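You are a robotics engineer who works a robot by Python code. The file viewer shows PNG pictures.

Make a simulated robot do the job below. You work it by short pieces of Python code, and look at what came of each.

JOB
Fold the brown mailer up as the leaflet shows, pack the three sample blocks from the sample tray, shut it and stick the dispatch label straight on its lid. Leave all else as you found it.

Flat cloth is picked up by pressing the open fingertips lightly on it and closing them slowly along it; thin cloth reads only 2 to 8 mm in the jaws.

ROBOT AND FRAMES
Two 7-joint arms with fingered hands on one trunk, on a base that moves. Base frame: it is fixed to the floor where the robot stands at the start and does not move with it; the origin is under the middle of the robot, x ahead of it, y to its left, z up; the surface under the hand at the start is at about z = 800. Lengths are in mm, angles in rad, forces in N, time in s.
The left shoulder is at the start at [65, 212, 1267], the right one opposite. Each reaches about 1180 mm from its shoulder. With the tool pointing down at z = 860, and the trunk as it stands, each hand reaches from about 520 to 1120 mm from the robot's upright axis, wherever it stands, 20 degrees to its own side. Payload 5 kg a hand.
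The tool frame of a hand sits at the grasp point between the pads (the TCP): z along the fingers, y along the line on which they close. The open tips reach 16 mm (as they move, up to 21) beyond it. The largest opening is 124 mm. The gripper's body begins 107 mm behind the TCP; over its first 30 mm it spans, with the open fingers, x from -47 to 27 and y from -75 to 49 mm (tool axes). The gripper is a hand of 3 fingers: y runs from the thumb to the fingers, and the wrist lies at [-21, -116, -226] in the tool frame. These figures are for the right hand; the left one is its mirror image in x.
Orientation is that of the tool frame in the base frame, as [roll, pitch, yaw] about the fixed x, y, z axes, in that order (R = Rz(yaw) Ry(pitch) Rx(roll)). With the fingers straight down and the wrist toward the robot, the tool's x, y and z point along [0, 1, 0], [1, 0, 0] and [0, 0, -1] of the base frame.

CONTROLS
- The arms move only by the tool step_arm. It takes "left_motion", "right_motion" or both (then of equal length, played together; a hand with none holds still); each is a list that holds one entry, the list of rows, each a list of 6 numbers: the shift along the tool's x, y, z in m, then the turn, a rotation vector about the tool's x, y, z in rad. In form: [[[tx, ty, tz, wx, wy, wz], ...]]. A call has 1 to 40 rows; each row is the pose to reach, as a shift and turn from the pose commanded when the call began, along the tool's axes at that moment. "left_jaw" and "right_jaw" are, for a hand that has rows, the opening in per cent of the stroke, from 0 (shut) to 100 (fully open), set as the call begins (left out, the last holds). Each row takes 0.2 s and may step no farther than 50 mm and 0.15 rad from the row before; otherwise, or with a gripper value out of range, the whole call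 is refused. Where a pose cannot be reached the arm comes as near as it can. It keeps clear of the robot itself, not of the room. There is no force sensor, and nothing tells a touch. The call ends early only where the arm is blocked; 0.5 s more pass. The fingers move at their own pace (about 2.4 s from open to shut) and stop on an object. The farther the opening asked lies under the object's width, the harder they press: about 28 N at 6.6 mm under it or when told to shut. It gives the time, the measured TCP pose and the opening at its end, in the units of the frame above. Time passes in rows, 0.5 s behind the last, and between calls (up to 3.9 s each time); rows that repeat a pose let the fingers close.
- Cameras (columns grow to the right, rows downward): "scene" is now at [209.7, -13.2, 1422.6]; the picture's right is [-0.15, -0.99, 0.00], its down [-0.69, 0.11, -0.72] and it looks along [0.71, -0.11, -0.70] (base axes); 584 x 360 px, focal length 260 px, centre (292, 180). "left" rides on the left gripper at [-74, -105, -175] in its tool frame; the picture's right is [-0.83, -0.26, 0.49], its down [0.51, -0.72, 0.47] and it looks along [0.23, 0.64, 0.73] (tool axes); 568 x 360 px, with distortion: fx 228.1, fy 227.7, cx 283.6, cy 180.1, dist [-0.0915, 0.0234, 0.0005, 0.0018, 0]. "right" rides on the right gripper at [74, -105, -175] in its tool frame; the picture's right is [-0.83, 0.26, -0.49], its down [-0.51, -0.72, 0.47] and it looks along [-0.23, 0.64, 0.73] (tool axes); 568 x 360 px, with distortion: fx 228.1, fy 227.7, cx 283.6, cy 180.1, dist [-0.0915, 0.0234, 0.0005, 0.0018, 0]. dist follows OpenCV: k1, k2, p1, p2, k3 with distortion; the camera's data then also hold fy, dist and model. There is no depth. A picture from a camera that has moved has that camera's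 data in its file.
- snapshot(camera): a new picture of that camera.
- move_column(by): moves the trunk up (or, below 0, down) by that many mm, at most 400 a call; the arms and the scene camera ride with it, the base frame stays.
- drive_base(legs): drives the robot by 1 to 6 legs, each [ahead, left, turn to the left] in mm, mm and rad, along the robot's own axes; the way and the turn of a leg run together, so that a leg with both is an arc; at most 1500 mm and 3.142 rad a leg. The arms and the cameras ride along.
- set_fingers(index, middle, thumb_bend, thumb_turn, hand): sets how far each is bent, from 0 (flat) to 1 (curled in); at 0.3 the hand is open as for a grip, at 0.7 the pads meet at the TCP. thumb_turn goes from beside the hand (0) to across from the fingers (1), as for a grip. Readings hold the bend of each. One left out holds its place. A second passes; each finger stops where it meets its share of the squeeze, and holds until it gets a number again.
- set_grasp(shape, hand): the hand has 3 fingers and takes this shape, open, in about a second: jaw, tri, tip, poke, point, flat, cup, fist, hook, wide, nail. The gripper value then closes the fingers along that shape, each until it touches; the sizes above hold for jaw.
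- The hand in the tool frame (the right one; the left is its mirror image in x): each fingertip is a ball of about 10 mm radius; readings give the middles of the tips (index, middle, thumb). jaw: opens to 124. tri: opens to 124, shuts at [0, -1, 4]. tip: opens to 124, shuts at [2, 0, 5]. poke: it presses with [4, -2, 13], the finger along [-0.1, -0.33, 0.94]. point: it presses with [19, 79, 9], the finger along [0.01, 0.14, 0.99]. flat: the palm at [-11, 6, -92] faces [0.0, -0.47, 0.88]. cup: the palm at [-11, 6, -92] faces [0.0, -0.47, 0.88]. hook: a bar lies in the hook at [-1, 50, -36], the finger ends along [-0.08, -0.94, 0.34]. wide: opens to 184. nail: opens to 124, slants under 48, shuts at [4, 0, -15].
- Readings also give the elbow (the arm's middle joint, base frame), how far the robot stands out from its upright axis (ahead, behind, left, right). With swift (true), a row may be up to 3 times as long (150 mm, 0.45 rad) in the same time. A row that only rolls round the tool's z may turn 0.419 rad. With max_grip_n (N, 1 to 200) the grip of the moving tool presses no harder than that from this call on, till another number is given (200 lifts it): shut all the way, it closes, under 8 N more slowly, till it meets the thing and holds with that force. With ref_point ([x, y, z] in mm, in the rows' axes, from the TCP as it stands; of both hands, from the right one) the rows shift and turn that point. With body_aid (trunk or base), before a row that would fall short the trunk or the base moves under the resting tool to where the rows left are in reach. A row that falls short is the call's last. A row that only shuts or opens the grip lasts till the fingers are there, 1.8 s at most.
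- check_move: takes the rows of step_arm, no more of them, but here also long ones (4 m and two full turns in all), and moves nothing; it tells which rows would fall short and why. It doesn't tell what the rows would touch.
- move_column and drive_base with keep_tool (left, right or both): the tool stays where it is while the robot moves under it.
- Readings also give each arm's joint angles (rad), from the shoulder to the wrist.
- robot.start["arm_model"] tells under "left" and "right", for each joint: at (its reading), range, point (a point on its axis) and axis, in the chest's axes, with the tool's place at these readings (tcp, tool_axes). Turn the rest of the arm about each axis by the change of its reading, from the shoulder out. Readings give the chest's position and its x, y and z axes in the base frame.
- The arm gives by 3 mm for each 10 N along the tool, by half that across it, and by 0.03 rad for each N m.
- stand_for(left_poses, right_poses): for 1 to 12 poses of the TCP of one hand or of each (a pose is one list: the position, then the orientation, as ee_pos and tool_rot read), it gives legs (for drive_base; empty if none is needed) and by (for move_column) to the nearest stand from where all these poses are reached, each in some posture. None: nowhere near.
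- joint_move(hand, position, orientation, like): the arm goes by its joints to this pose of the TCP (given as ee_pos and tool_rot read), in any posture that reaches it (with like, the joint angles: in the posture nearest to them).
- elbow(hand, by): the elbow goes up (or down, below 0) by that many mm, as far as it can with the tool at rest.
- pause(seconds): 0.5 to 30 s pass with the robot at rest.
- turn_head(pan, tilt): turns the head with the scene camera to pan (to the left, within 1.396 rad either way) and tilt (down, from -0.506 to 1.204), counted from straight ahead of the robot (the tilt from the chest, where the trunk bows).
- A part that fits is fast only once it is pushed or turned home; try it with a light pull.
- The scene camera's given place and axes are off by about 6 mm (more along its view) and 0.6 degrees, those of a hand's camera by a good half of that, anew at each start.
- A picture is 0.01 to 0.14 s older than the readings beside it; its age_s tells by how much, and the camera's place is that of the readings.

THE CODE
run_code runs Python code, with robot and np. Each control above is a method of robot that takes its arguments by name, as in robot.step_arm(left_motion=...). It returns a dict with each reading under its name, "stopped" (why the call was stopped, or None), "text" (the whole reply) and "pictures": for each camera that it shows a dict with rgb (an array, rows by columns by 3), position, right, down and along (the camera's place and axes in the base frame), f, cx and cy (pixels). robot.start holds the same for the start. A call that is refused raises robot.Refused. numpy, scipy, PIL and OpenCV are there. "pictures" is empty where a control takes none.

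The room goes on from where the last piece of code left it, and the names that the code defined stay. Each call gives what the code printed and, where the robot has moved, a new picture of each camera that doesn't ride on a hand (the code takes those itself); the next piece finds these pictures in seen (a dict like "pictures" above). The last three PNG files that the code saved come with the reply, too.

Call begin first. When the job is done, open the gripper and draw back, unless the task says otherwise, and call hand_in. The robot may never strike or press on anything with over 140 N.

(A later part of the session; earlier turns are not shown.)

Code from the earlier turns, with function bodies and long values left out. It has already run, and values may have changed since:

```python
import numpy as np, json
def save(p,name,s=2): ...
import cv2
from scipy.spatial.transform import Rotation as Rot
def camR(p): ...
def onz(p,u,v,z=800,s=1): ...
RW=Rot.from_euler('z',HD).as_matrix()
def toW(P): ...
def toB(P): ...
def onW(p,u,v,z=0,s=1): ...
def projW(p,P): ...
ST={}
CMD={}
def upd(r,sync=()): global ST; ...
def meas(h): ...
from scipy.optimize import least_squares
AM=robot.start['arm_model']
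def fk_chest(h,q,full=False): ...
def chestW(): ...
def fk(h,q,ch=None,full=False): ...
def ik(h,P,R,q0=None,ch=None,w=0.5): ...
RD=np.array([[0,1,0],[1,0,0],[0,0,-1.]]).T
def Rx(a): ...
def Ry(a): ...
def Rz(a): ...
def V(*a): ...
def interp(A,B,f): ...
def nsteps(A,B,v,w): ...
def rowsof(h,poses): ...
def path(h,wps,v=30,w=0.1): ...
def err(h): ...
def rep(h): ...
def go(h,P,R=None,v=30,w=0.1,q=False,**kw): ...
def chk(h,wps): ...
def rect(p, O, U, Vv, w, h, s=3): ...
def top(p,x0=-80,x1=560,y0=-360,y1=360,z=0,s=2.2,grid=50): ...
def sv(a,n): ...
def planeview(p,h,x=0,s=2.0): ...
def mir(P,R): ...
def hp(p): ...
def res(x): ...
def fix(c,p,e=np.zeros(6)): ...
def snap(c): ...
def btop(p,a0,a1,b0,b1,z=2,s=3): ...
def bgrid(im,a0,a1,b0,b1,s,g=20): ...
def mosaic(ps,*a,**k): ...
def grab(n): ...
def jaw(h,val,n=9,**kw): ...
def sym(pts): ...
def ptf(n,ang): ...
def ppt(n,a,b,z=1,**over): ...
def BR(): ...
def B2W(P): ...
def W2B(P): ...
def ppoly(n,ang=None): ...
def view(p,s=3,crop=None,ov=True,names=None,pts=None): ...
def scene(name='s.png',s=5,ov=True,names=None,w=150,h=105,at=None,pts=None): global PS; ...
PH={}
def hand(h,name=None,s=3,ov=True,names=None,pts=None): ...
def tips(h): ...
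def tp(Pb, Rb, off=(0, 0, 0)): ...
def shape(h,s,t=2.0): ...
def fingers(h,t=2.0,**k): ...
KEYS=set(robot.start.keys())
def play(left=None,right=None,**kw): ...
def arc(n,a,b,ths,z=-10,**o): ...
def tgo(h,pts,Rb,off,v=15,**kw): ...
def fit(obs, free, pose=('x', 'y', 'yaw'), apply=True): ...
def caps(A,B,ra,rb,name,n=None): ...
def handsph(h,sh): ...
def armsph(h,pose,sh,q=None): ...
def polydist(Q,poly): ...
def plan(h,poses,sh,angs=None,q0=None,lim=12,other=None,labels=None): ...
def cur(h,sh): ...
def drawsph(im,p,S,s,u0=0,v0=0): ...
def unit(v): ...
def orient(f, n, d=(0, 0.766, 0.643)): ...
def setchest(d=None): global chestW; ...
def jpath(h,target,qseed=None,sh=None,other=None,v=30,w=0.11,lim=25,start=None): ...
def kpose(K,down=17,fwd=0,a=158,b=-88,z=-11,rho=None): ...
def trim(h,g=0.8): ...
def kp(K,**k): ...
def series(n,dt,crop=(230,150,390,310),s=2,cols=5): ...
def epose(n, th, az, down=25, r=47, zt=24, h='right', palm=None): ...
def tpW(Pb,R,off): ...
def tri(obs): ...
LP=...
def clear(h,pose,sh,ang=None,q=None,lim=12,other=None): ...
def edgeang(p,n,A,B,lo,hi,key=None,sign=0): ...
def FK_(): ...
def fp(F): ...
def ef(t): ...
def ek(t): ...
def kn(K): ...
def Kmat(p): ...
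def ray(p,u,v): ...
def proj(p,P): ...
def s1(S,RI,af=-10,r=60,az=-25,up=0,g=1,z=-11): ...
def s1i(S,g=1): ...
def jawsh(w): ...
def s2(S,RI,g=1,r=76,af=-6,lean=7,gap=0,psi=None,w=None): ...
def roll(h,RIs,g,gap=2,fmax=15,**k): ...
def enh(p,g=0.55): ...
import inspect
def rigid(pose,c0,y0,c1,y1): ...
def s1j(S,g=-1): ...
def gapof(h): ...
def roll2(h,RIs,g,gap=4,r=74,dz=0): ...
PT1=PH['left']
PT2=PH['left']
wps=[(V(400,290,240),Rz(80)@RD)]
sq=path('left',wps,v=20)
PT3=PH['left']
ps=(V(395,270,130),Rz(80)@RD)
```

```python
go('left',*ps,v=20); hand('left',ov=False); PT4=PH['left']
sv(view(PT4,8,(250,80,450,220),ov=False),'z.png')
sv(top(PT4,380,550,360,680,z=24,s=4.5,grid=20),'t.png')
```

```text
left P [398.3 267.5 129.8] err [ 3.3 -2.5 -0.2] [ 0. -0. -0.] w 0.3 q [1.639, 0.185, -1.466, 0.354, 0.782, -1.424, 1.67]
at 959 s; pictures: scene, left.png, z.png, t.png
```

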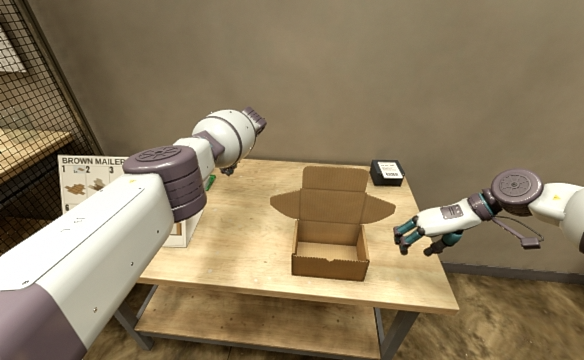

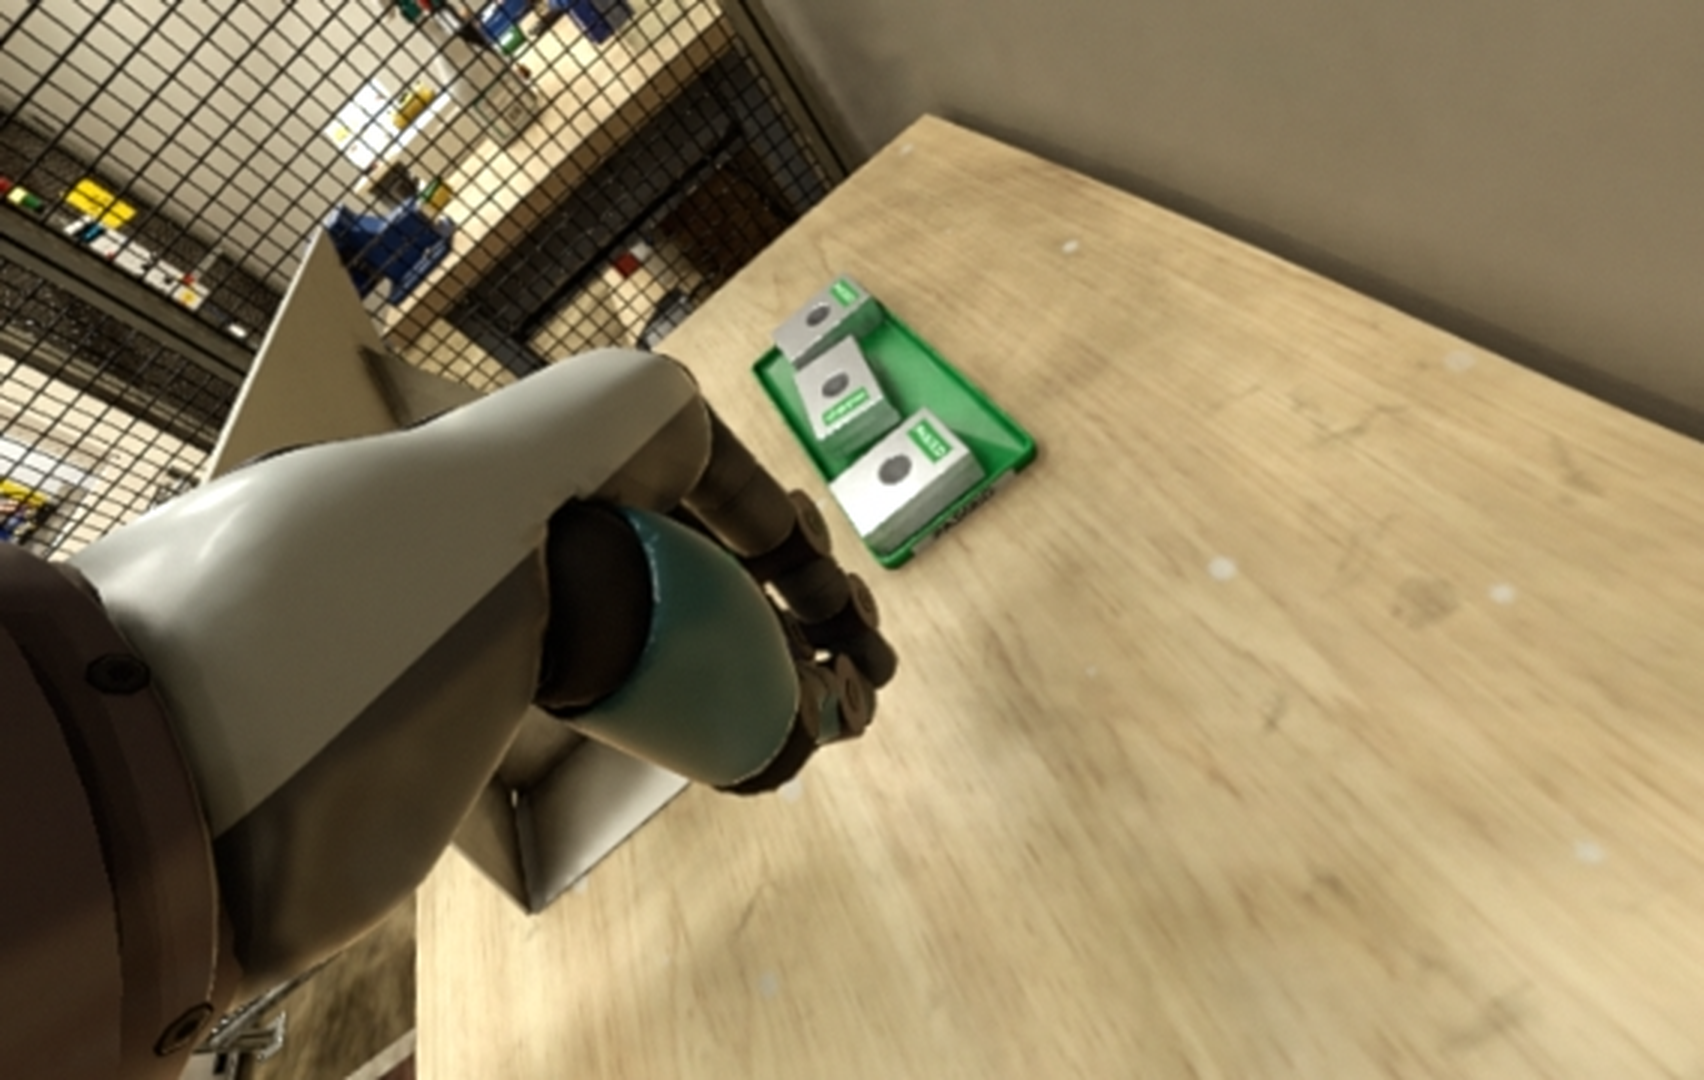

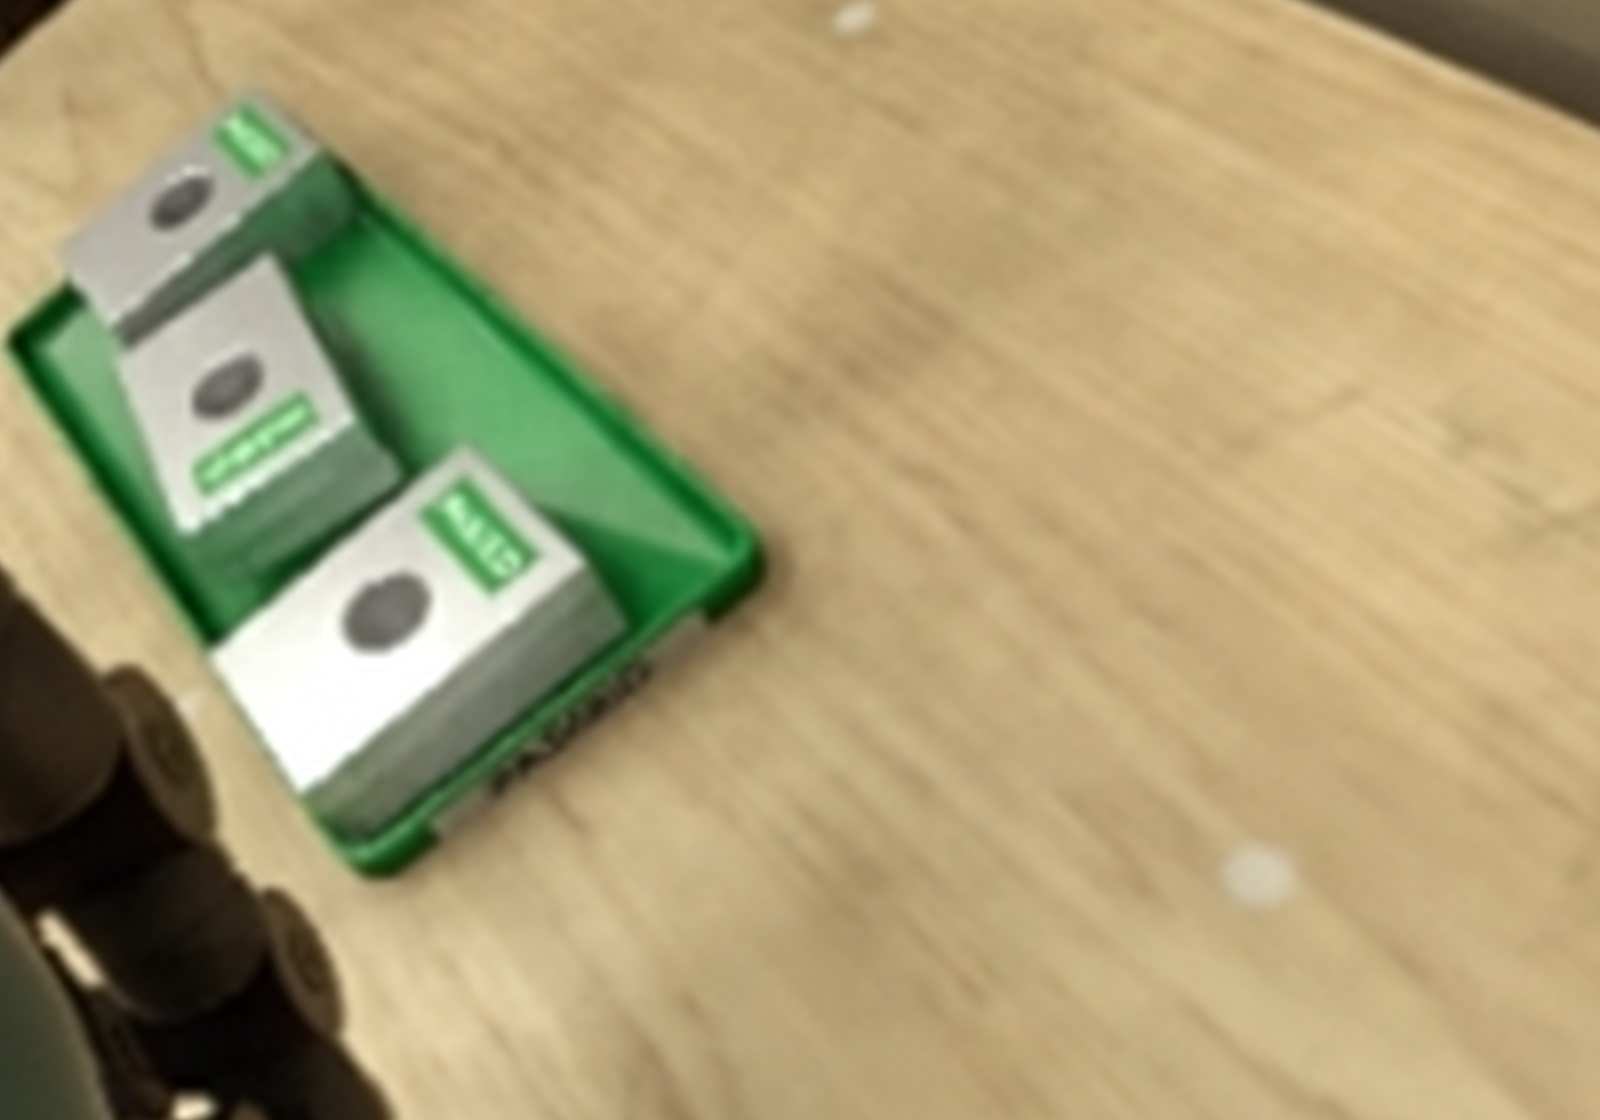

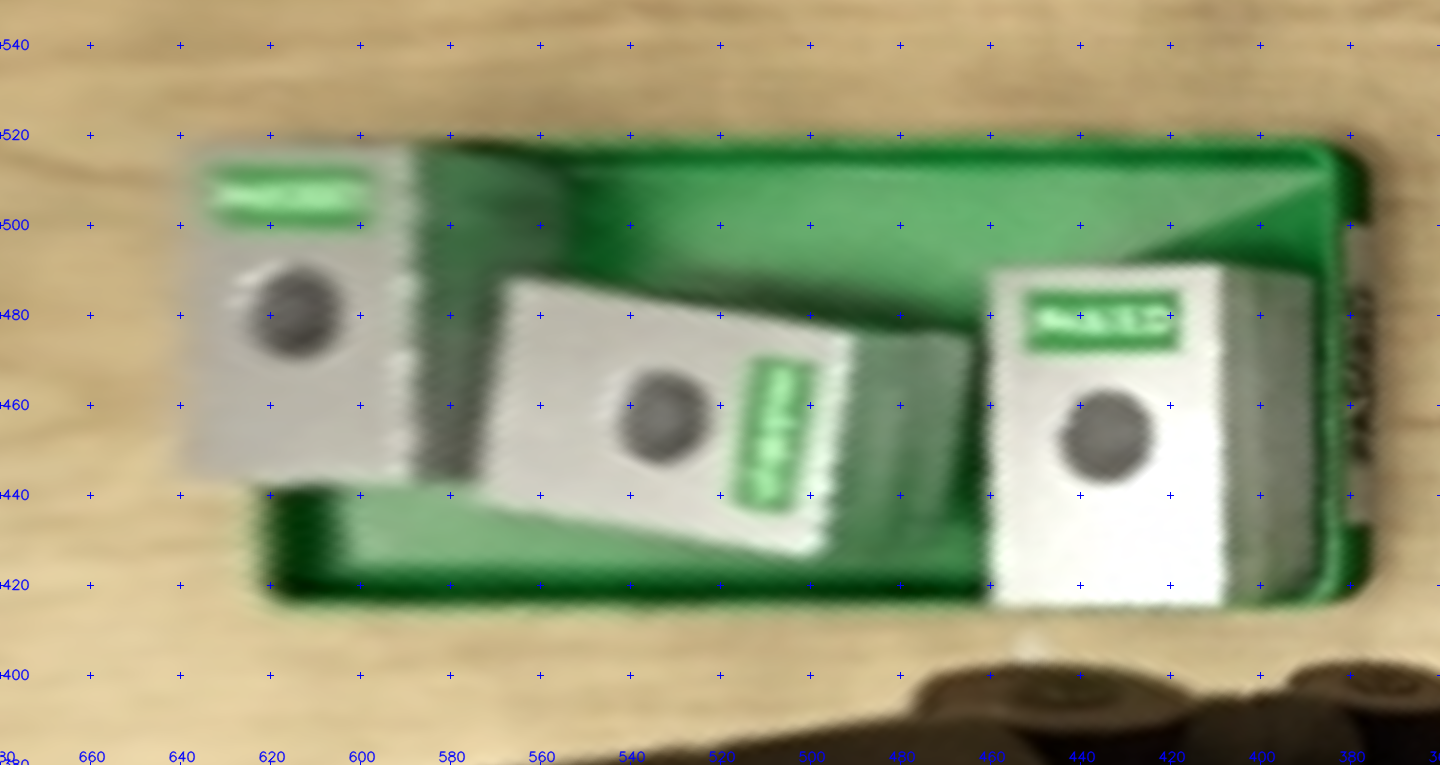

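```python
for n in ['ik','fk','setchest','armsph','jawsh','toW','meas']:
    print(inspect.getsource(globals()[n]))
sv(view(robot.start['pictures']['scene'],3,ov=False),'st.png')
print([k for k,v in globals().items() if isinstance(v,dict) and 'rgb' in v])
```

```text
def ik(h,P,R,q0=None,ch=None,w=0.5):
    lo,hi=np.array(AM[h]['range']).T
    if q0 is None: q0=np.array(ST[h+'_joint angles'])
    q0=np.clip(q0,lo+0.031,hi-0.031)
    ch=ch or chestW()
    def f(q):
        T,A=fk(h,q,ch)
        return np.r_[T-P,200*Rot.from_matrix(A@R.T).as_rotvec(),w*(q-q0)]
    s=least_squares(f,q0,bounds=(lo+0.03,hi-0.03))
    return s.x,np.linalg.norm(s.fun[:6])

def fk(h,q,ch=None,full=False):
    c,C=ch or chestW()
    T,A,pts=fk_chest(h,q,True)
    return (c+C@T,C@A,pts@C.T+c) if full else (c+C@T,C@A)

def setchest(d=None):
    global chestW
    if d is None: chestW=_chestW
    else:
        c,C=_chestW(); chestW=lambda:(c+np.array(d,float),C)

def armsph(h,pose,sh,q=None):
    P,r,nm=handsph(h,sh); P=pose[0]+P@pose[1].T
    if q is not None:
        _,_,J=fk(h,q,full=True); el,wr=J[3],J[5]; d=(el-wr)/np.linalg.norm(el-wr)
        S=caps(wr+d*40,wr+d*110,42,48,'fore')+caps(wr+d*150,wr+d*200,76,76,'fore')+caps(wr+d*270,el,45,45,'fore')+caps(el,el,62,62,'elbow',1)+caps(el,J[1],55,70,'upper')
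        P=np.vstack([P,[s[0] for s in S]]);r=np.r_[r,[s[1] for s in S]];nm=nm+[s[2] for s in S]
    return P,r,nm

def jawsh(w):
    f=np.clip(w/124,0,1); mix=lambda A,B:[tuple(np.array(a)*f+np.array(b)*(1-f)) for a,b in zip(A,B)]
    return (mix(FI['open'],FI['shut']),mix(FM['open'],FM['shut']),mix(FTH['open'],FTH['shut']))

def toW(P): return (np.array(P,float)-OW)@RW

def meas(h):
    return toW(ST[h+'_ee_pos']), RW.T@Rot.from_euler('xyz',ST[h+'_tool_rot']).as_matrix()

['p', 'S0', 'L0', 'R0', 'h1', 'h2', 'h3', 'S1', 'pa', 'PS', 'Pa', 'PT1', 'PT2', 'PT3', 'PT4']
at 959 s; pictures: st.png
```

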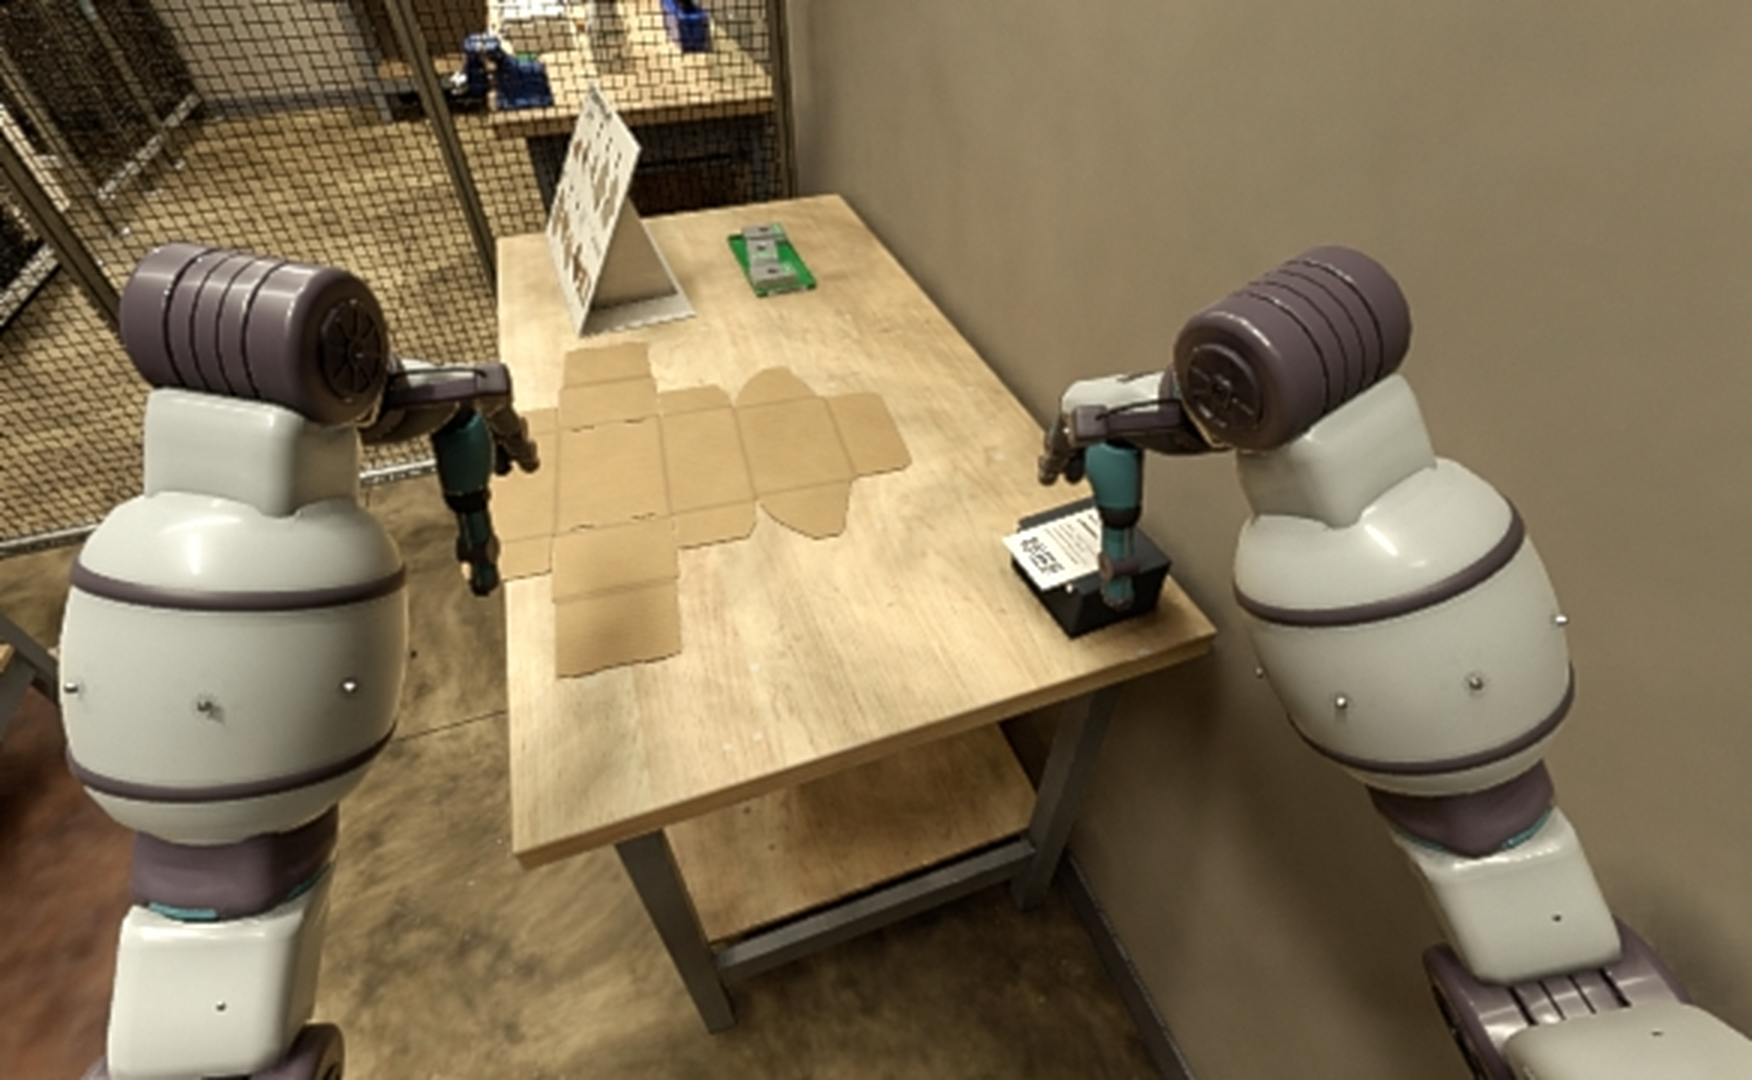

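```python
ims=[view(globals()[k],2,ov=False) for k in ('h1','h2','h3','S1')]
w=min(i.shape[1] for i in ims)
sv(np.vstack([np.hstack([i[:,:w] for i in ims[:2]]),np.hstack([i[:,:w] for i in ims[2:]])]),'o.png')
```

```text
at 959 s; pictures: none, as the robot has not moved
```

```python
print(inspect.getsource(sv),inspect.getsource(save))
im=np.vstack([np.hstack([i[:,:w] for i in ims[:2]]),np.hstack([i[:,:w] for i in ims[2:]])]); print(im.shape)
sv(cv2.resize(im,(1750,int(1750*im.shape[0]/im.shape[1]))),'room.png')
```

```text
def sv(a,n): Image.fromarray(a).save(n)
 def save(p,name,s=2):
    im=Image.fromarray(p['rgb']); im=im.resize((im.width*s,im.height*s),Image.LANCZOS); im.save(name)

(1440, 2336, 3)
at 959 s; pictures: room.png
```

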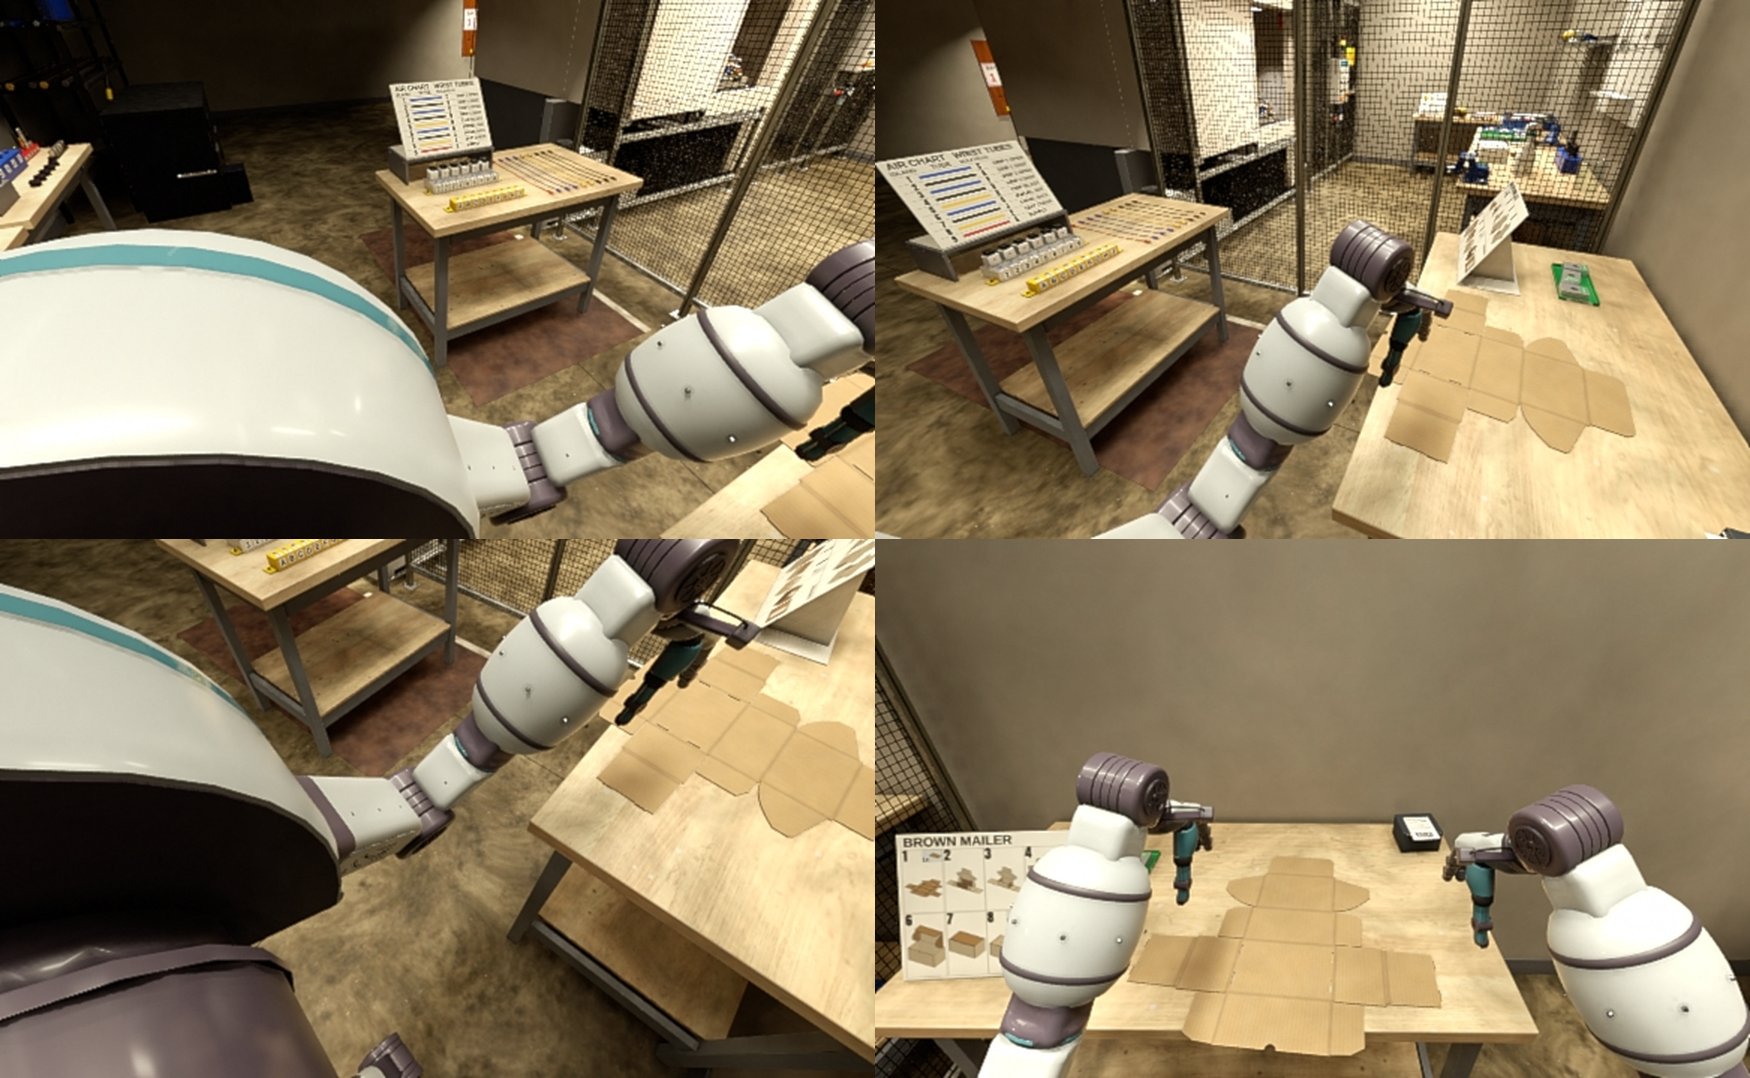

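```python
BL=[(V(453,434,14),90),(V(457,533,14),81),(V(480,614,14),90)]
def leaf(h,ps,sh,q):
    P,r,nm=armsph(h,ps,sh,q); D=np.linalg.norm(P[:,None]-LP[::3],axis=2).min(1)-r; return round(D.min()),nm[D.argmin()]
print(chestW()[0])
for h,ds,seeds in (('left',[(150,0),(200,0),(250,0),(200,100),(250,-100)],[[1.6,0.4,-1.5,0.8,0.8,-1.4,1.6],[1.0,0.3,-0.7,0.8,0.3,-1.4,1.6]]),('right',[(100,400),(150,300),(150,450),(200,400),(200,550)],[[1.5,0.6,-1.6,1.0,-1,0.7,1.7],[1.0,0.4,-0.8,1.0,-1,0.7,1.5]])):
    for d in ds:
        setchest((*d,0))
        for sd in seeds:
            out=[]
            for P,yw in BL:
                ps=(P,Rz(yw)@RD); q,e=ik(h,*ps,q0=np.array(sd)); out.append((round(e),round(q[3],1),leaf(h,ps,'jaw',q),int(fk(h,q,full=True)[2][3][2])))
            print(h,d,out,q.round(1))
setchest()
```

```text
[-563.4  -70.8  540.9]
left (150, 0) [(0, np.float64(0.6), (-57, 'fore'), 379), (0, np.float64(0.5), (-58, 'fore'), 383), (33, np.float64(0.2), (-60, 'fore'), 381)] [ 1.5  0.5 -1.4  0.2  0.8 -1.   1.6]
left (150, 0) [(0, np.float64(0.6), (-48, 'fore'), 312), (0, np.float64(0.5), (-67, 'fore'), 335), (33, np.float64(0.2), (-60, 'fore'), 381)] [ 1.4  0.4 -0.6  0.2  0.1 -1.   1.5]
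left (200, 0) [(0, np.float64(1.0), (-61, 'fore'), 381), (0, np.float64(0.9), (-57, 'fore'), 390), (3, np.float64(0.2), (-29, 'fore'), 381)] [ 1.5  0.5 -1.4  0.2  0.9 -1.1  1.5]
left (200, 0) [(0, np.float64(1.0), (-67, 'fore'), 273), (0, np.float64(0.9), (-68, 'fore'), 292), (3, np.float64(0.2), (-29, 'fore'), 381)] [ 1.4  0.4 -0.8  0.2  0.2 -1.1  1.5]
left (250, 0) [(0, np.float64(1.2), (-54, 'fore'), 386), (0, np.float64(1.1), (-54, 'fore'), 398), (0, np.float64(0.7), (-31, 'fore'), 390)] [ 1.4  0.8 -1.5  0.7  0.8 -1.3  1.8]
left (250, 0) [(0, np.float64(1.2), (-69, 'fore'), 250), (0, np.float64(1.1), (-70, 'fore'), 273), (0, np.float64(0.7), (-40, 'fore'), 309)] [ 1.2  0.6 -0.6  0.7  0.2 -1.4  1.5]
left (200, 100) [(0, np.float64(1.0), (-57, 'fore'), 373), (0, np.float64(1.0), (-60, 'fore'), 385), (0, np.float64(0.7), (-34, 'fore'), 383)] [ 1.5  0.6 -1.5  0.7  0.8 -1.3  1.8]
left (200, 100) [(0, np.float64(1.0), (-68, 'fore'), 255), (0, np.float64(1.0), (-71, 'fore'), 269), (0, np.float64(0.7), (-41, 'fore'), 313)] [ 1.3  0.5 -0.7  0.7  0.2 -1.5  1.6]
left (250, -100) [(0, np.float64(1.1), (-56, 'fore'), 394), (0, np.float64(0.9), (-53, 'fore'), 399), (5, np.float64(0.2), (-22, 'fore'), 381)] [ 1.5  0.6 -1.4  0.2  0.9 -1.   1.4]
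left (250, -100) [(0, np.float64(1.1), (-53, 'fore'), 273), (0, np.float64(0.9), (-68, 'fore'), 298), (5, np.float64(0.2), (-22, 'fore'), 381)] [ 1.4  0.6 -0.7  0.2  0.3 -1.   1.4]
right (100, 400) [(40, np.float64(0.2), (-5, 'fore'), 385), (49, np.float64(0.2), (-66, 'fore'), 383), (93, np.float64(0.2), (-69, 'fore'), 385)] [ 1.5 -0.3 -1.7  0.2 -0.9  0.7  1.7]
right (100, 400) [(40, np.float64(0.2), (-5, 'fore'), 385), (49, np.float64(0.2), (-66, 'fore'), 383), (93, np.float64(0.2), (-69, 'fore'), 385)] [ 1.5 -0.3 -1.4  0.2 -1.2  0.7  1.7]
right (150, 300) [(27, np.float64(0.2), (23, 'fore'), 383), (44, np.float64(0.2), (-49, 'fore'), 383), (93, np.float64(0.2), (-67, 'fore'), 381)] [ 1.5 -0.4 -1.6  0.2 -1.1  0.6  1.9]
right (150, 300) [(27, np.float64(0.2), (23, 'fore'), 383), (44, np.float64(0.2), (-49, 'fore'), 383), (93, np.float64(0.2), (-67, 'fore'), 381)] [ 1.5 -0.4 -1.6  0.2 -1.1  0.6  1.9]
right (150, 450) [(4, np.float64(0.2), (-5, 'fore'), 382), (9, np.float64(0.2), (-48, 'fore'), 382), (50, np.float64(0.2), (-53, 'fore'), 384)] [ 1.5 -0.3 -1.6  0.2 -1.   0.9  1.7]
right (150, 450) [(4, np.float64(0.2), (-5, 'fore'), 382), (9, np.float64(0.2), (-48, 'fore'), 382), (50, np.float64(0.2), (-53, 'fore'), 384)] [ 1.5 -0.3 -1.5  0.2 -1.2  0.9  1.7]
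right (200, 400) [(0, np.float64(0.7), (63, 'fore'), 385), (0, np.float64(0.5), (-10, 'fore'), 383), (33, np.float64(0.2), (-30, 'fore'), 383)] [ 1.5 -0.3 -1.8  0.2 -0.9  0.9  1.8]
right (200, 400) [(0, np.float64(0.7), (56, 'fore'), 340), (0, np.float64(0.5), (-17, 'fore'), 350), (33, np.float64(0.2), (-30, 'fore'), 383)] [ 1.5 -0.3 -1.4  0.2 -1.3  0.9  1.8]
right (200, 550) [(0, np.float64(0.8), (46, 'fore'), 391), (0, np.float64(0.8), (-7, 'fore'), 394), (1, np.float64(0.2), (-4, 'fore'), 381)] [ 1.5 -0.2 -1.6  0.2 -1.   1.1  1.7]
right (200, 550) [(0, np.float64(0.8), (38, 'fore'), 332), (0, np.float64(0.8), (-20, 'fore'), 330), (1, np.float64(0.2), (-4, 'fore'), 381)] [ 1.5 -0.2 -1.2  0.2 -1.4  1.1  1.7]
at 959 s; pictures: none, as the robot has not moved
```

```python
print(np.round(AM['left']['range'],2).tolist(),np.round(AM['right']['range'],2).tolist())
print('leaflet top right',tri([(PT1,652,880,3),(PT2,318,965,3)]).round(), 'foot corner',onW(PT1,937,857,0,3).round(),onW(PT4,532,912,0,3).round(), 'top far',tri([(PT4,325,228,3),(PT3,445,335,3)]).round())
J=fk('left',np.array(ST['left_joint angles']),full=True)[2]; print(J.round(),np.linalg.norm(np.diff(J,axis=0),axis=1).round())
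def ike(h,ps,ez,q0):
    lo,hi=np.array(AM[h]['range']).T; ch=chestW(); q0=np.clip(q0,lo+.11,hi-.11)
    def f(q):
        T,A,J=fk(h,q,ch,True); return np.r_[T-ps[0],200*Rot.from_matrix(A@ps[1].T).as_rotvec(),0.01*(J[3][2]-ez)]
    s=least_squares(f,q0,bounds=(lo+.1,hi-.1),max_nfev=60); return s.x,np.linalg.norm(s.fun[:6])
for h,yo,ds in (('left',0,[(250,100),(250,300),(280,200)]),('left',-180,[(250,100),(250,300),(250,450)]),('right',0,[(250,450),(280,350),(280,500)])):
    for d in ds:
        setchest((*d,40)); out=[]
        for P,yw in BL:
            ps=(P,Rz(yw+yo)@RD); best=None
            for sd in ([2.0,0.5,-2.4,1.2,0.8,-1.0,1.6],[2.0,0.5,-2.4,1.2,-0.8,0.5,1.6],[2.0,0.5,-2.4,1.2,0.8,0.5,0.0]):
                q,e=ike(h,ps,800,np.array(sd)); c=leaf(h,ps,'jaw',q)
                if e<3 and (best is None or c[0]>best[0][0]): best=(c,int(fk(h,q,full=True)[2][3][2]),q.round(1).tolist())
            out.append(best)
        print(h,yo,d,*out,sep='\n   ')
setchest()
```

```text
[[-1.15, 2.97], [-0.4, 2.57], [-2.57, 2.57], [0.03, 2.51], [-2.86, 2.86], [-2.01, 2.01], [-3.0, 3.0]] [[-1.15, 2.97], [-0.4, 2.57], [-2.57, 2.57], [0.03, 2.51], [-2.86, 2.86], [-2.01, 2.01], [-3.0, 3.0]]
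leaflet top right [280. 359. 289.] foot corner [304. 367.   0.] [113. 360.   0.] top far [230. 804. 260.]
[[-545.   57.  535.]
 [-545.  141.  535.]
 [-407.  168.  505.]
 [ -78.  195.  437.]
 [  64.  207.  408.]
 [ 356.  158.  355.]
 [ 361.  191.  311.]] [ 84. 144. 337. 146. 300.  55.]
left
   0
   (250, 100)
   ((30, 'fore'), 547, [1.9, 0.5, -2.5, 1.2, 1.4, -1.2, 2.4])
   ((19, 'fore'), 545, [1.9, 0.6, -2.5, 1.2, 1.3, -1.1, 2.2])
   ((27, 'fore'), 514, [1.8, 0.6, -2.5, 0.9, 1.5, -1.0, 2.1])
left
   0
   (250, 300)
   ((43, 'fore'), 545, [1.8, 0.2, -2.5, 1.2, 1.6, -1.3, 2.6])
   ((38, 'fore'), 554, [1.9, 0.4, -2.5, 1.3, 1.4, -1.2, 2.5])
   ((50, 'fore'), 536, [1.8, 0.4, -2.5, 1.1, 1.5, -1.2, 2.4])
left
   0
   (280, 200)
   ((48, 'fore'), 559, [1.9, 0.4, -2.5, 1.3, 1.4, -1.3, 2.6])
   ((37, 'fore'), 560, [1.9, 0.6, -2.5, 1.3, 1.2, -1.2, 2.4])
   ((50, 'fore'), 543, [1.8, 0.6, -2.5, 1.1, 1.4, -1.1, 2.3])
left
   -180
   (250, 100)
   ((26, 'fore'), 484, [1.7, 0.6, -2.5, 0.7, -0.1, 1.1, 1.1])
   None
   None
left
   -180
   (250, 300)
   ((54, 'fore'), 525, [1.8, 0.4, -2.5, 1.0, -0.1, 0.8, 1.3])
   ((56, 'fore'), 496, [1.7, 0.5, -2.5, 0.7, -0.1, 1.1, 1.1])
   ((50, 'fore'), 456, [1.6, 0.5, -2.5, 0.5, -0.0, 1.2, 1.1])
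left
   -180
   (250, 450)
   ((66, 'fore'), 528, [1.8, 0.3, -2.5, 1.0, -0.1, 0.7, 1.4])
   ((73, 'fore'), 514, [1.8, 0.3, -2.5, 0.9, -0.1, 0.9, 1.2])
   ((72, 'fore'), 503, [1.8, 0.4, -2.5, 0.8, -0.1, 0.9, 1.2])
right
   0
   (250, 450)
   ((90, 'fore'), 492, [1.7, 0.2, -2.3, 0.9, 2.8, -0.7, -1.5])
   ((43, 'fore'), 511, [1.8, -0.0, -2.5, 0.9, -0.1, 0.5, 1.7])
   ((17, 'fore'), 407, [1.5, -0.3, -2.4, 0.2, -0.1, 0.9, 1.7])
right
   0
   (280, 350)
   ((107, 'fore'), 496, [1.7, 0.0, -2.3, 1.0, 2.8, -0.6, -1.4])
   ((51, 'fore'), 502, [1.8, -0.2, -2.5, 0.8, -0.1, 0.5, 1.9])
   None
right
   0
   (280, 500)
   ((99, 'fore'), 514, [1.8, 0.3, -2.3, 1.1, 2.8, -0.6, -1.5])
   ((63, 'fore'), 538, [1.8, 0.1, -2.5, 1.1, -0.1, 0.4, 1.7])
   ((68, 'fore'), 492, [1.7, -0.1, -2.5, 0.8, -0.1, 0.7, 1.6])
at 959 s; pictures: none, as the robot has not moved
```

```python
wps=[(V(380,270,260),Rz(70)@RD),(V(200,190,330),Rz(25)@RD),(V(40,150,330),RD),(V(-60,150,320),Ry(-25)@RD)]
sq=path('left',wps,v=28)
plan('left',sq[::4]+[sq[-1]],'shut',lim=40); chk('left',sq[:40])
play(left=sq); rep('left'); print(toW(ST['left_elbow']))
upd(robot.elbow(hand='left',by=-350)); rep('left'); print(toW(ST['left_elbow']))
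sq=path('right',[(V(40,-330,330),CMD['right'][1]),(V(20,-240,430),Rz(80)@RD)],v=25)
plan('right',sq[::4]+[sq[-1]],'jaw',lim=40); chk('right',sq)
```

```text
0 e0 [ 1.7  0.3 -1.5  0.5  0.8 -1.5  1.7] el [-84. 241. 447.] 
1 e0 [ 1.7  0.4 -1.5  0.9  0.8 -1.6  1.6] el [-99. 312. 493.] 
2 e0 [ 1.8  0.7 -1.4  1.4  0.8 -1.6  1.5] el [-159.  424.  501.] 
3 e0 [ 1.8  0.9 -1.4  1.8  0.9 -1.5  1.3] el [-212.  486.  514.] 
4 e0 [ 1.8  1.  -1.4  2.1  1.  -1.4  1.2] el [-271.  534.  515.] 
5 e0 [ 1.7  1.2 -1.4  2.4  0.8 -1.3  1.3] el [-339.  573.  509.] 
6 e59 [ 1.3  1.3 -1.   2.5  0.7 -1.3  1.2] el [-388.  587.  453.] 
left hand would fall short: row 23, 24 (row 23: joint 4 at its end (1 is at the shoulder); short by 21.0 mm and 0.087 rad; the last pose is in reach with the trunk moved by -350.0 mm; with body_aid the robot looks for a place from which the rows are in reach)
left fingertips at the last pose, as now bent (base frame): [[1138.0, 409.0, 1121.0], [1160.0, 418.0, 1120.0], [1147.0, 420.0, 1120.0]]
NOTE ['left hand out of reach, approached as far as the arm can: row 23 (row 23: joint 4 at its end (1 is at the shoulder); short by 21.0 mm and 0.087 rad)']
Traceback (most recent call last):
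  File "code115", line 4, in <module>
    play(left=sq); rep('left'); print(toW(ST['left_elbow']))
    ~~~~^^^^^^^^^
  File "code19", line 15, in play
    raise RuntimeError('move ended early')
RuntimeError: move ended early
at 964 s; pictures: scene
```

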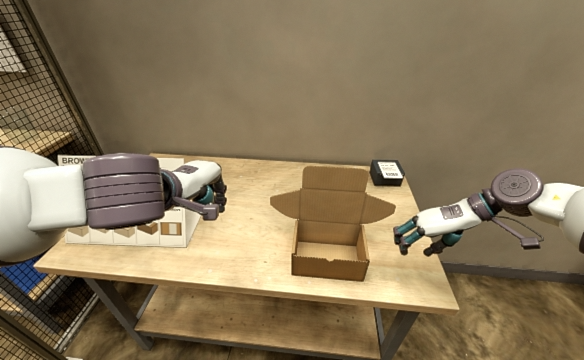

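```python
rep('left')
for q in ([-0.35,0.25,0,2.0,0,-0.3,0.3],[-0.3,0.25,0,2.3,0,-0.5,0.3],[-0.1,0.3,0,2.35,0,-0.6,0.3],[-0.1,0.3,0,2.1,0,-1.2,0.3]):
    q=np.array(q); ps=fk('left',q); setchest((200,400,0)); ps2=fk('left',q); P,r,nm=armsph('left',ps2,'shut',q)
    print(ps[0].round(),ps[1][:,2].round(1),'el',fk('left',q,full=True)[2][3].round(),leaf('left',ps2,'shut',q),clear('left',ps2,'shut',q=q,lim=80)); setchest()
qp=np.array([-0.3,0.25,0,2.3,0,-0.5,0.3]); PARKL=fk('left',qp)
sq=jpath('left',PARKL,qp,'shut',lim=50); chk('left',sq[:40]); print(np.array([p for p,_ in sq]).round()[::3].tolist())
```

```text
left P [-18.5 148.7 324.4] err [0. 0. 0.] [0. 0. 0.] w 0.3 q [1.719, 1.237, -1.496, 2.508, 0.623, -1.337, 1.375]
[-171.  191. -146.] [ 0.4 -0.1 -0.9] el [-590.  658.  140.] (69, 'mid1') table/palm:-16 table/idx1:-12 table/mid1:-12
[-115.  156.   24.] [ 0.5 -0.1 -0.8] el [-570.  658.  129.] (5, 'mid3') table/th3:3 table/mid3:14 table/idx3:15 LEAFLET/mid3:5
[-32. 165. 129.] [ 0.7 -0.  -0.8] el [-483.  682.   98.] (-8, 'mid2')  LEAFLET/mid2:-8
[-151.  249. -117.] [-0.1  0.1 -1. ] el [-483.  682.   98.] (2, 'palm') table/th1:-21 table/palm:-18 table/idx1:-12 table/mid1:-12 LEAFLET/palm:2
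jpath 21 rows [ 1.6  1.2 -1.3  2.5  0.7 -1.4  1.3] -> [-0.3  0.2  0.   2.3  0.  -0.5  0.3]
every row is in reach
left fingertips at the last pose, as now bent (base frame): [[1132.0, 465.0, 824.0], [1155.0, 473.0, 821.0], [1142.0, 475.0, 822.0]]
[[-11.0, 124.0, 316.0], [-10.0, 41.0, 290.0], [-15.0, -43.0, 265.0], [-13.0, -29.0, 200.0], [-28.0, 28.0, 141.0], [-57.0, 84.0, 87.0], [-98.0, 137.0, 40.0]]
at 964 s; pictures: scene
```

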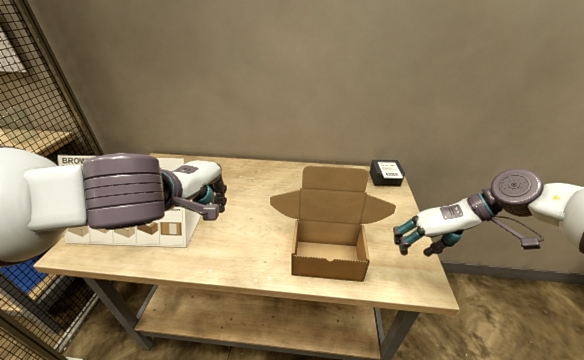

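```python
for q in ([0.5,0.3,0,2.35,0,-0.3,0.3],[0.6,0.35,0,2.3,0,-0.5,0.3],[0.7,0.35,-0.2,2.3,0.2,-0.9,0.5],[0.8,0.35,-0.2,2.3,0.2,-1.2,0.5]):
    q=np.array(q); ps=fk('left',q); setchest((200,400,0)); ps2=fk('left',q); P,r,nm=armsph('left',ps2,'shut',q)
    print(ps[0].round(),ps[1][:,2].round(1),'el',fk('left',q,full=True)[2][3].round(),leaf('left',ps2,'shut',q),clear('left',ps2,'shut',q=q,lim=80)); setchest()
qp=np.array([0.7,0.35,-0.2,2.3,0.2,-0.9,0.5]); PARKL=fk('left',qp)
sq=jpath('left',PARKL,qp,'shut',lim=50); chk('left',sq[:40]); print(np.array([p for p,_ in sq]).round()[::3].tolist())
```

```text
[ 79. 143. 555.] [ 1.  -0.1  0. ] el [-212.  682.   97.] (158, 'wrist') 
[122. 176. 556.] [ 1.  -0.  -0.1] el [-171.  705.  119.] (148, 'fore') 
[130.  45. 479.] [ 0.8 -0.3 -0.5] el [-130.  699.  136.] (140, 'fore') 
[136.  69. 475.] [ 0.7 -0.2 -0.6] el [-91. 699. 160.] (143, 'fore') 
jpath 14 rows [ 1.6  1.2 -1.3  2.5  0.7 -1.4  1.3] -> [ 0.7  0.4 -0.2  2.3  0.2 -0.9  0.5]
every row is in reach
left fingertips at the last pose, as now bent (base frame): [[1072.0, 207.0, 1285.0], [1095.0, 207.0, 1277.0], [1082.0, 212.0, 1277.0]]
[[-4.0, 124.0, 333.0], [20.0, 49.0, 364.0], [42.0, -21.0, 411.0], [80.0, -45.0, 478.0], [123.0, 25.0, 486.0]]
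at 964 s; pictures: scene
```

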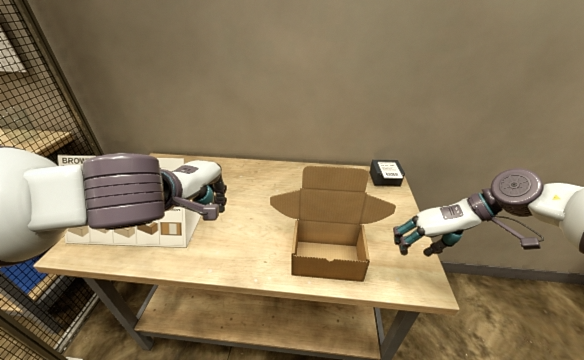

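```python
def jmove(h,ps,like=None):
    kw=dict(hand=h,position=[float(x) for x in toB(ps[0])],orientation=[float(x) for x in Rot.from_matrix(RW@ps[1]).as_euler('xyz')])
    if like is not None: kw['like']=[float(x) for x in like]
    upd(robot.joint_move(**kw),[h]); rep(h); print('elbow',toW(ST[h+'_elbow']).round())
qp=np.array([0.6,0.35,0,2.3,0,-0.5,0.3]); PARKL=fk('left',qp)
jmove('left',PARKL,qp)
def safe(h,sq,sh,lim=30,other=None,step=3,play_=True,**kw):
    q=np.array(ST[h+'_joint angles']); bad=False
    for i in list(range(0,len(sq)-1,step))+[len(sq)-1]:
        q,e=ik(h,*sq[i],q0=q); c=clear(h,sq[i],sh,None,q,lim,other)
        if c or e>2: print(' ',i,'/',len(sq),sq[i][0].round(),'e%.0f'%e,c); bad=True
    t=robot.check_move(**{h+'_motion':rowsof(h,sq[:40])})['text']
    if 'every row is in reach' not in t: print(t); bad=True
    if bad or not play_: print('NOT PLAYED' if bad else 'ok'); return False
    play(**{h:sq},**kw); rep(h); print('elbow',toW(ST[h+'_elbow']).round()); return True
safe('right',path('right',[(V(50,-330,330),CMD['right'][1]),(V(70,-250,410),Rz(80)@RD)],v=25),'jaw',lim=40,other=cur('left','shut'))
```

```text
left P [122.7 175.  557.3] err [0. 0. 0.] [0. 0. 0.] w 0.3 q [1.621, 1.239, -1.475, 2.304, -0.78, -1.089, 1.859]
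elbow [-361.  581.  495.]
right P [  72.2 -248.2  411.7] err [2.2 1.8 1.7] [0.1 0.3 0.1] w 44.8 q [2.049, 0.99, -1.611, 1.796, -1.058, 1.134, 2.491]
elbow [-255. -662.  592.]
at 970 s; pictures: scene
```

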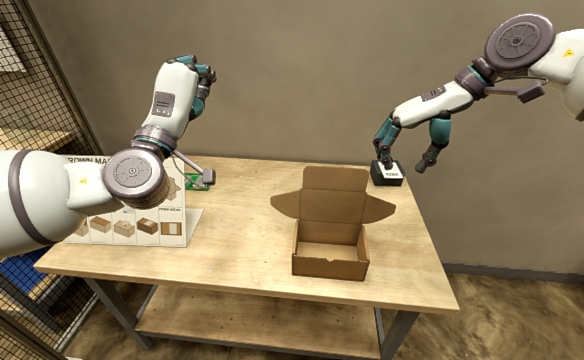

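```python
for i in range(2):
    r=upd(robot.elbow(hand='left',by=-400)); print([l for l in r['text'].split('\n') if l.split(':')[0] not in KEYS]); rep('left'); print(toW(ST['left_elbow']).round())
print(ST['stands out'])
```

```text
['left hand out of reach, approached as far as the arm can: row 1']
left P [123.  175.8 555.5] err [ 0.3  0.9 -1.8] [-0.1 -0.1 -0.1] w 0.3 q [0.602, 0.368, -0.007, 2.302, -0.023, -0.501, 0.339]
[-373.  313.  122.]
['left hand out of reach, approached as far as the arm can: row 1']
left P [122.9 176.  555.5] err [ 0.2  1.  -1.8] [-0.1 -0.1 -0.1] w 0.3 q [0.604, 0.243, 0.059, 2.302, 0.173, -0.51, 0.061]
[-367.  257.  109.]
[723.0, 260.0, 400.0, 675.0]
at 975 s; pictures: scene
```

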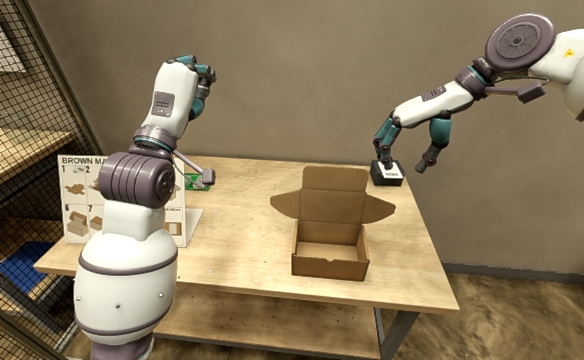

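```python
r=upd(robot.drive_base(legs=[[100,400,0]]),['left','right']); print([l for l in r['text'].split('\n') if l.split(':')[0] not in KEYS])
r=upd(robot.drive_base(legs=[[100,0,0]]),['left','right']); print([l for l in r['text'].split('\n') if l.split(':')[0] not in KEYS])
x,y,hd=ST['robot x, y, heading']; print(toW([x,y,800]).round(),hd,chestW()[0]); rep('right'); rep('left')
upd(robot.turn_head(pan=-0.1,tilt=0.7))
p=snap('scene'); sv(view(p,3,pts=[V(453,434,24),V(457,533,24),V(480,614,24)]),'s.png')
```

```text
[]
[]
[-381.  324.    0.] -1.366 [-368.2  327.2  541. ]
right P [267.9 155.2 413.6] err [0. 0. 0.] [0. 0. 0.] w 44.8 q [2.049, 0.991, -1.609, 1.798, -1.056, 1.133, 2.491]
left P [315.2 581.5 556.8] err [0. 0. 0.] [0. 0. 0.] w 0.3 q [0.604, 0.243, 0.059, 2.302, 0.171, -0.51, 0.063]
at 982 s; pictures: scene, s.png
```

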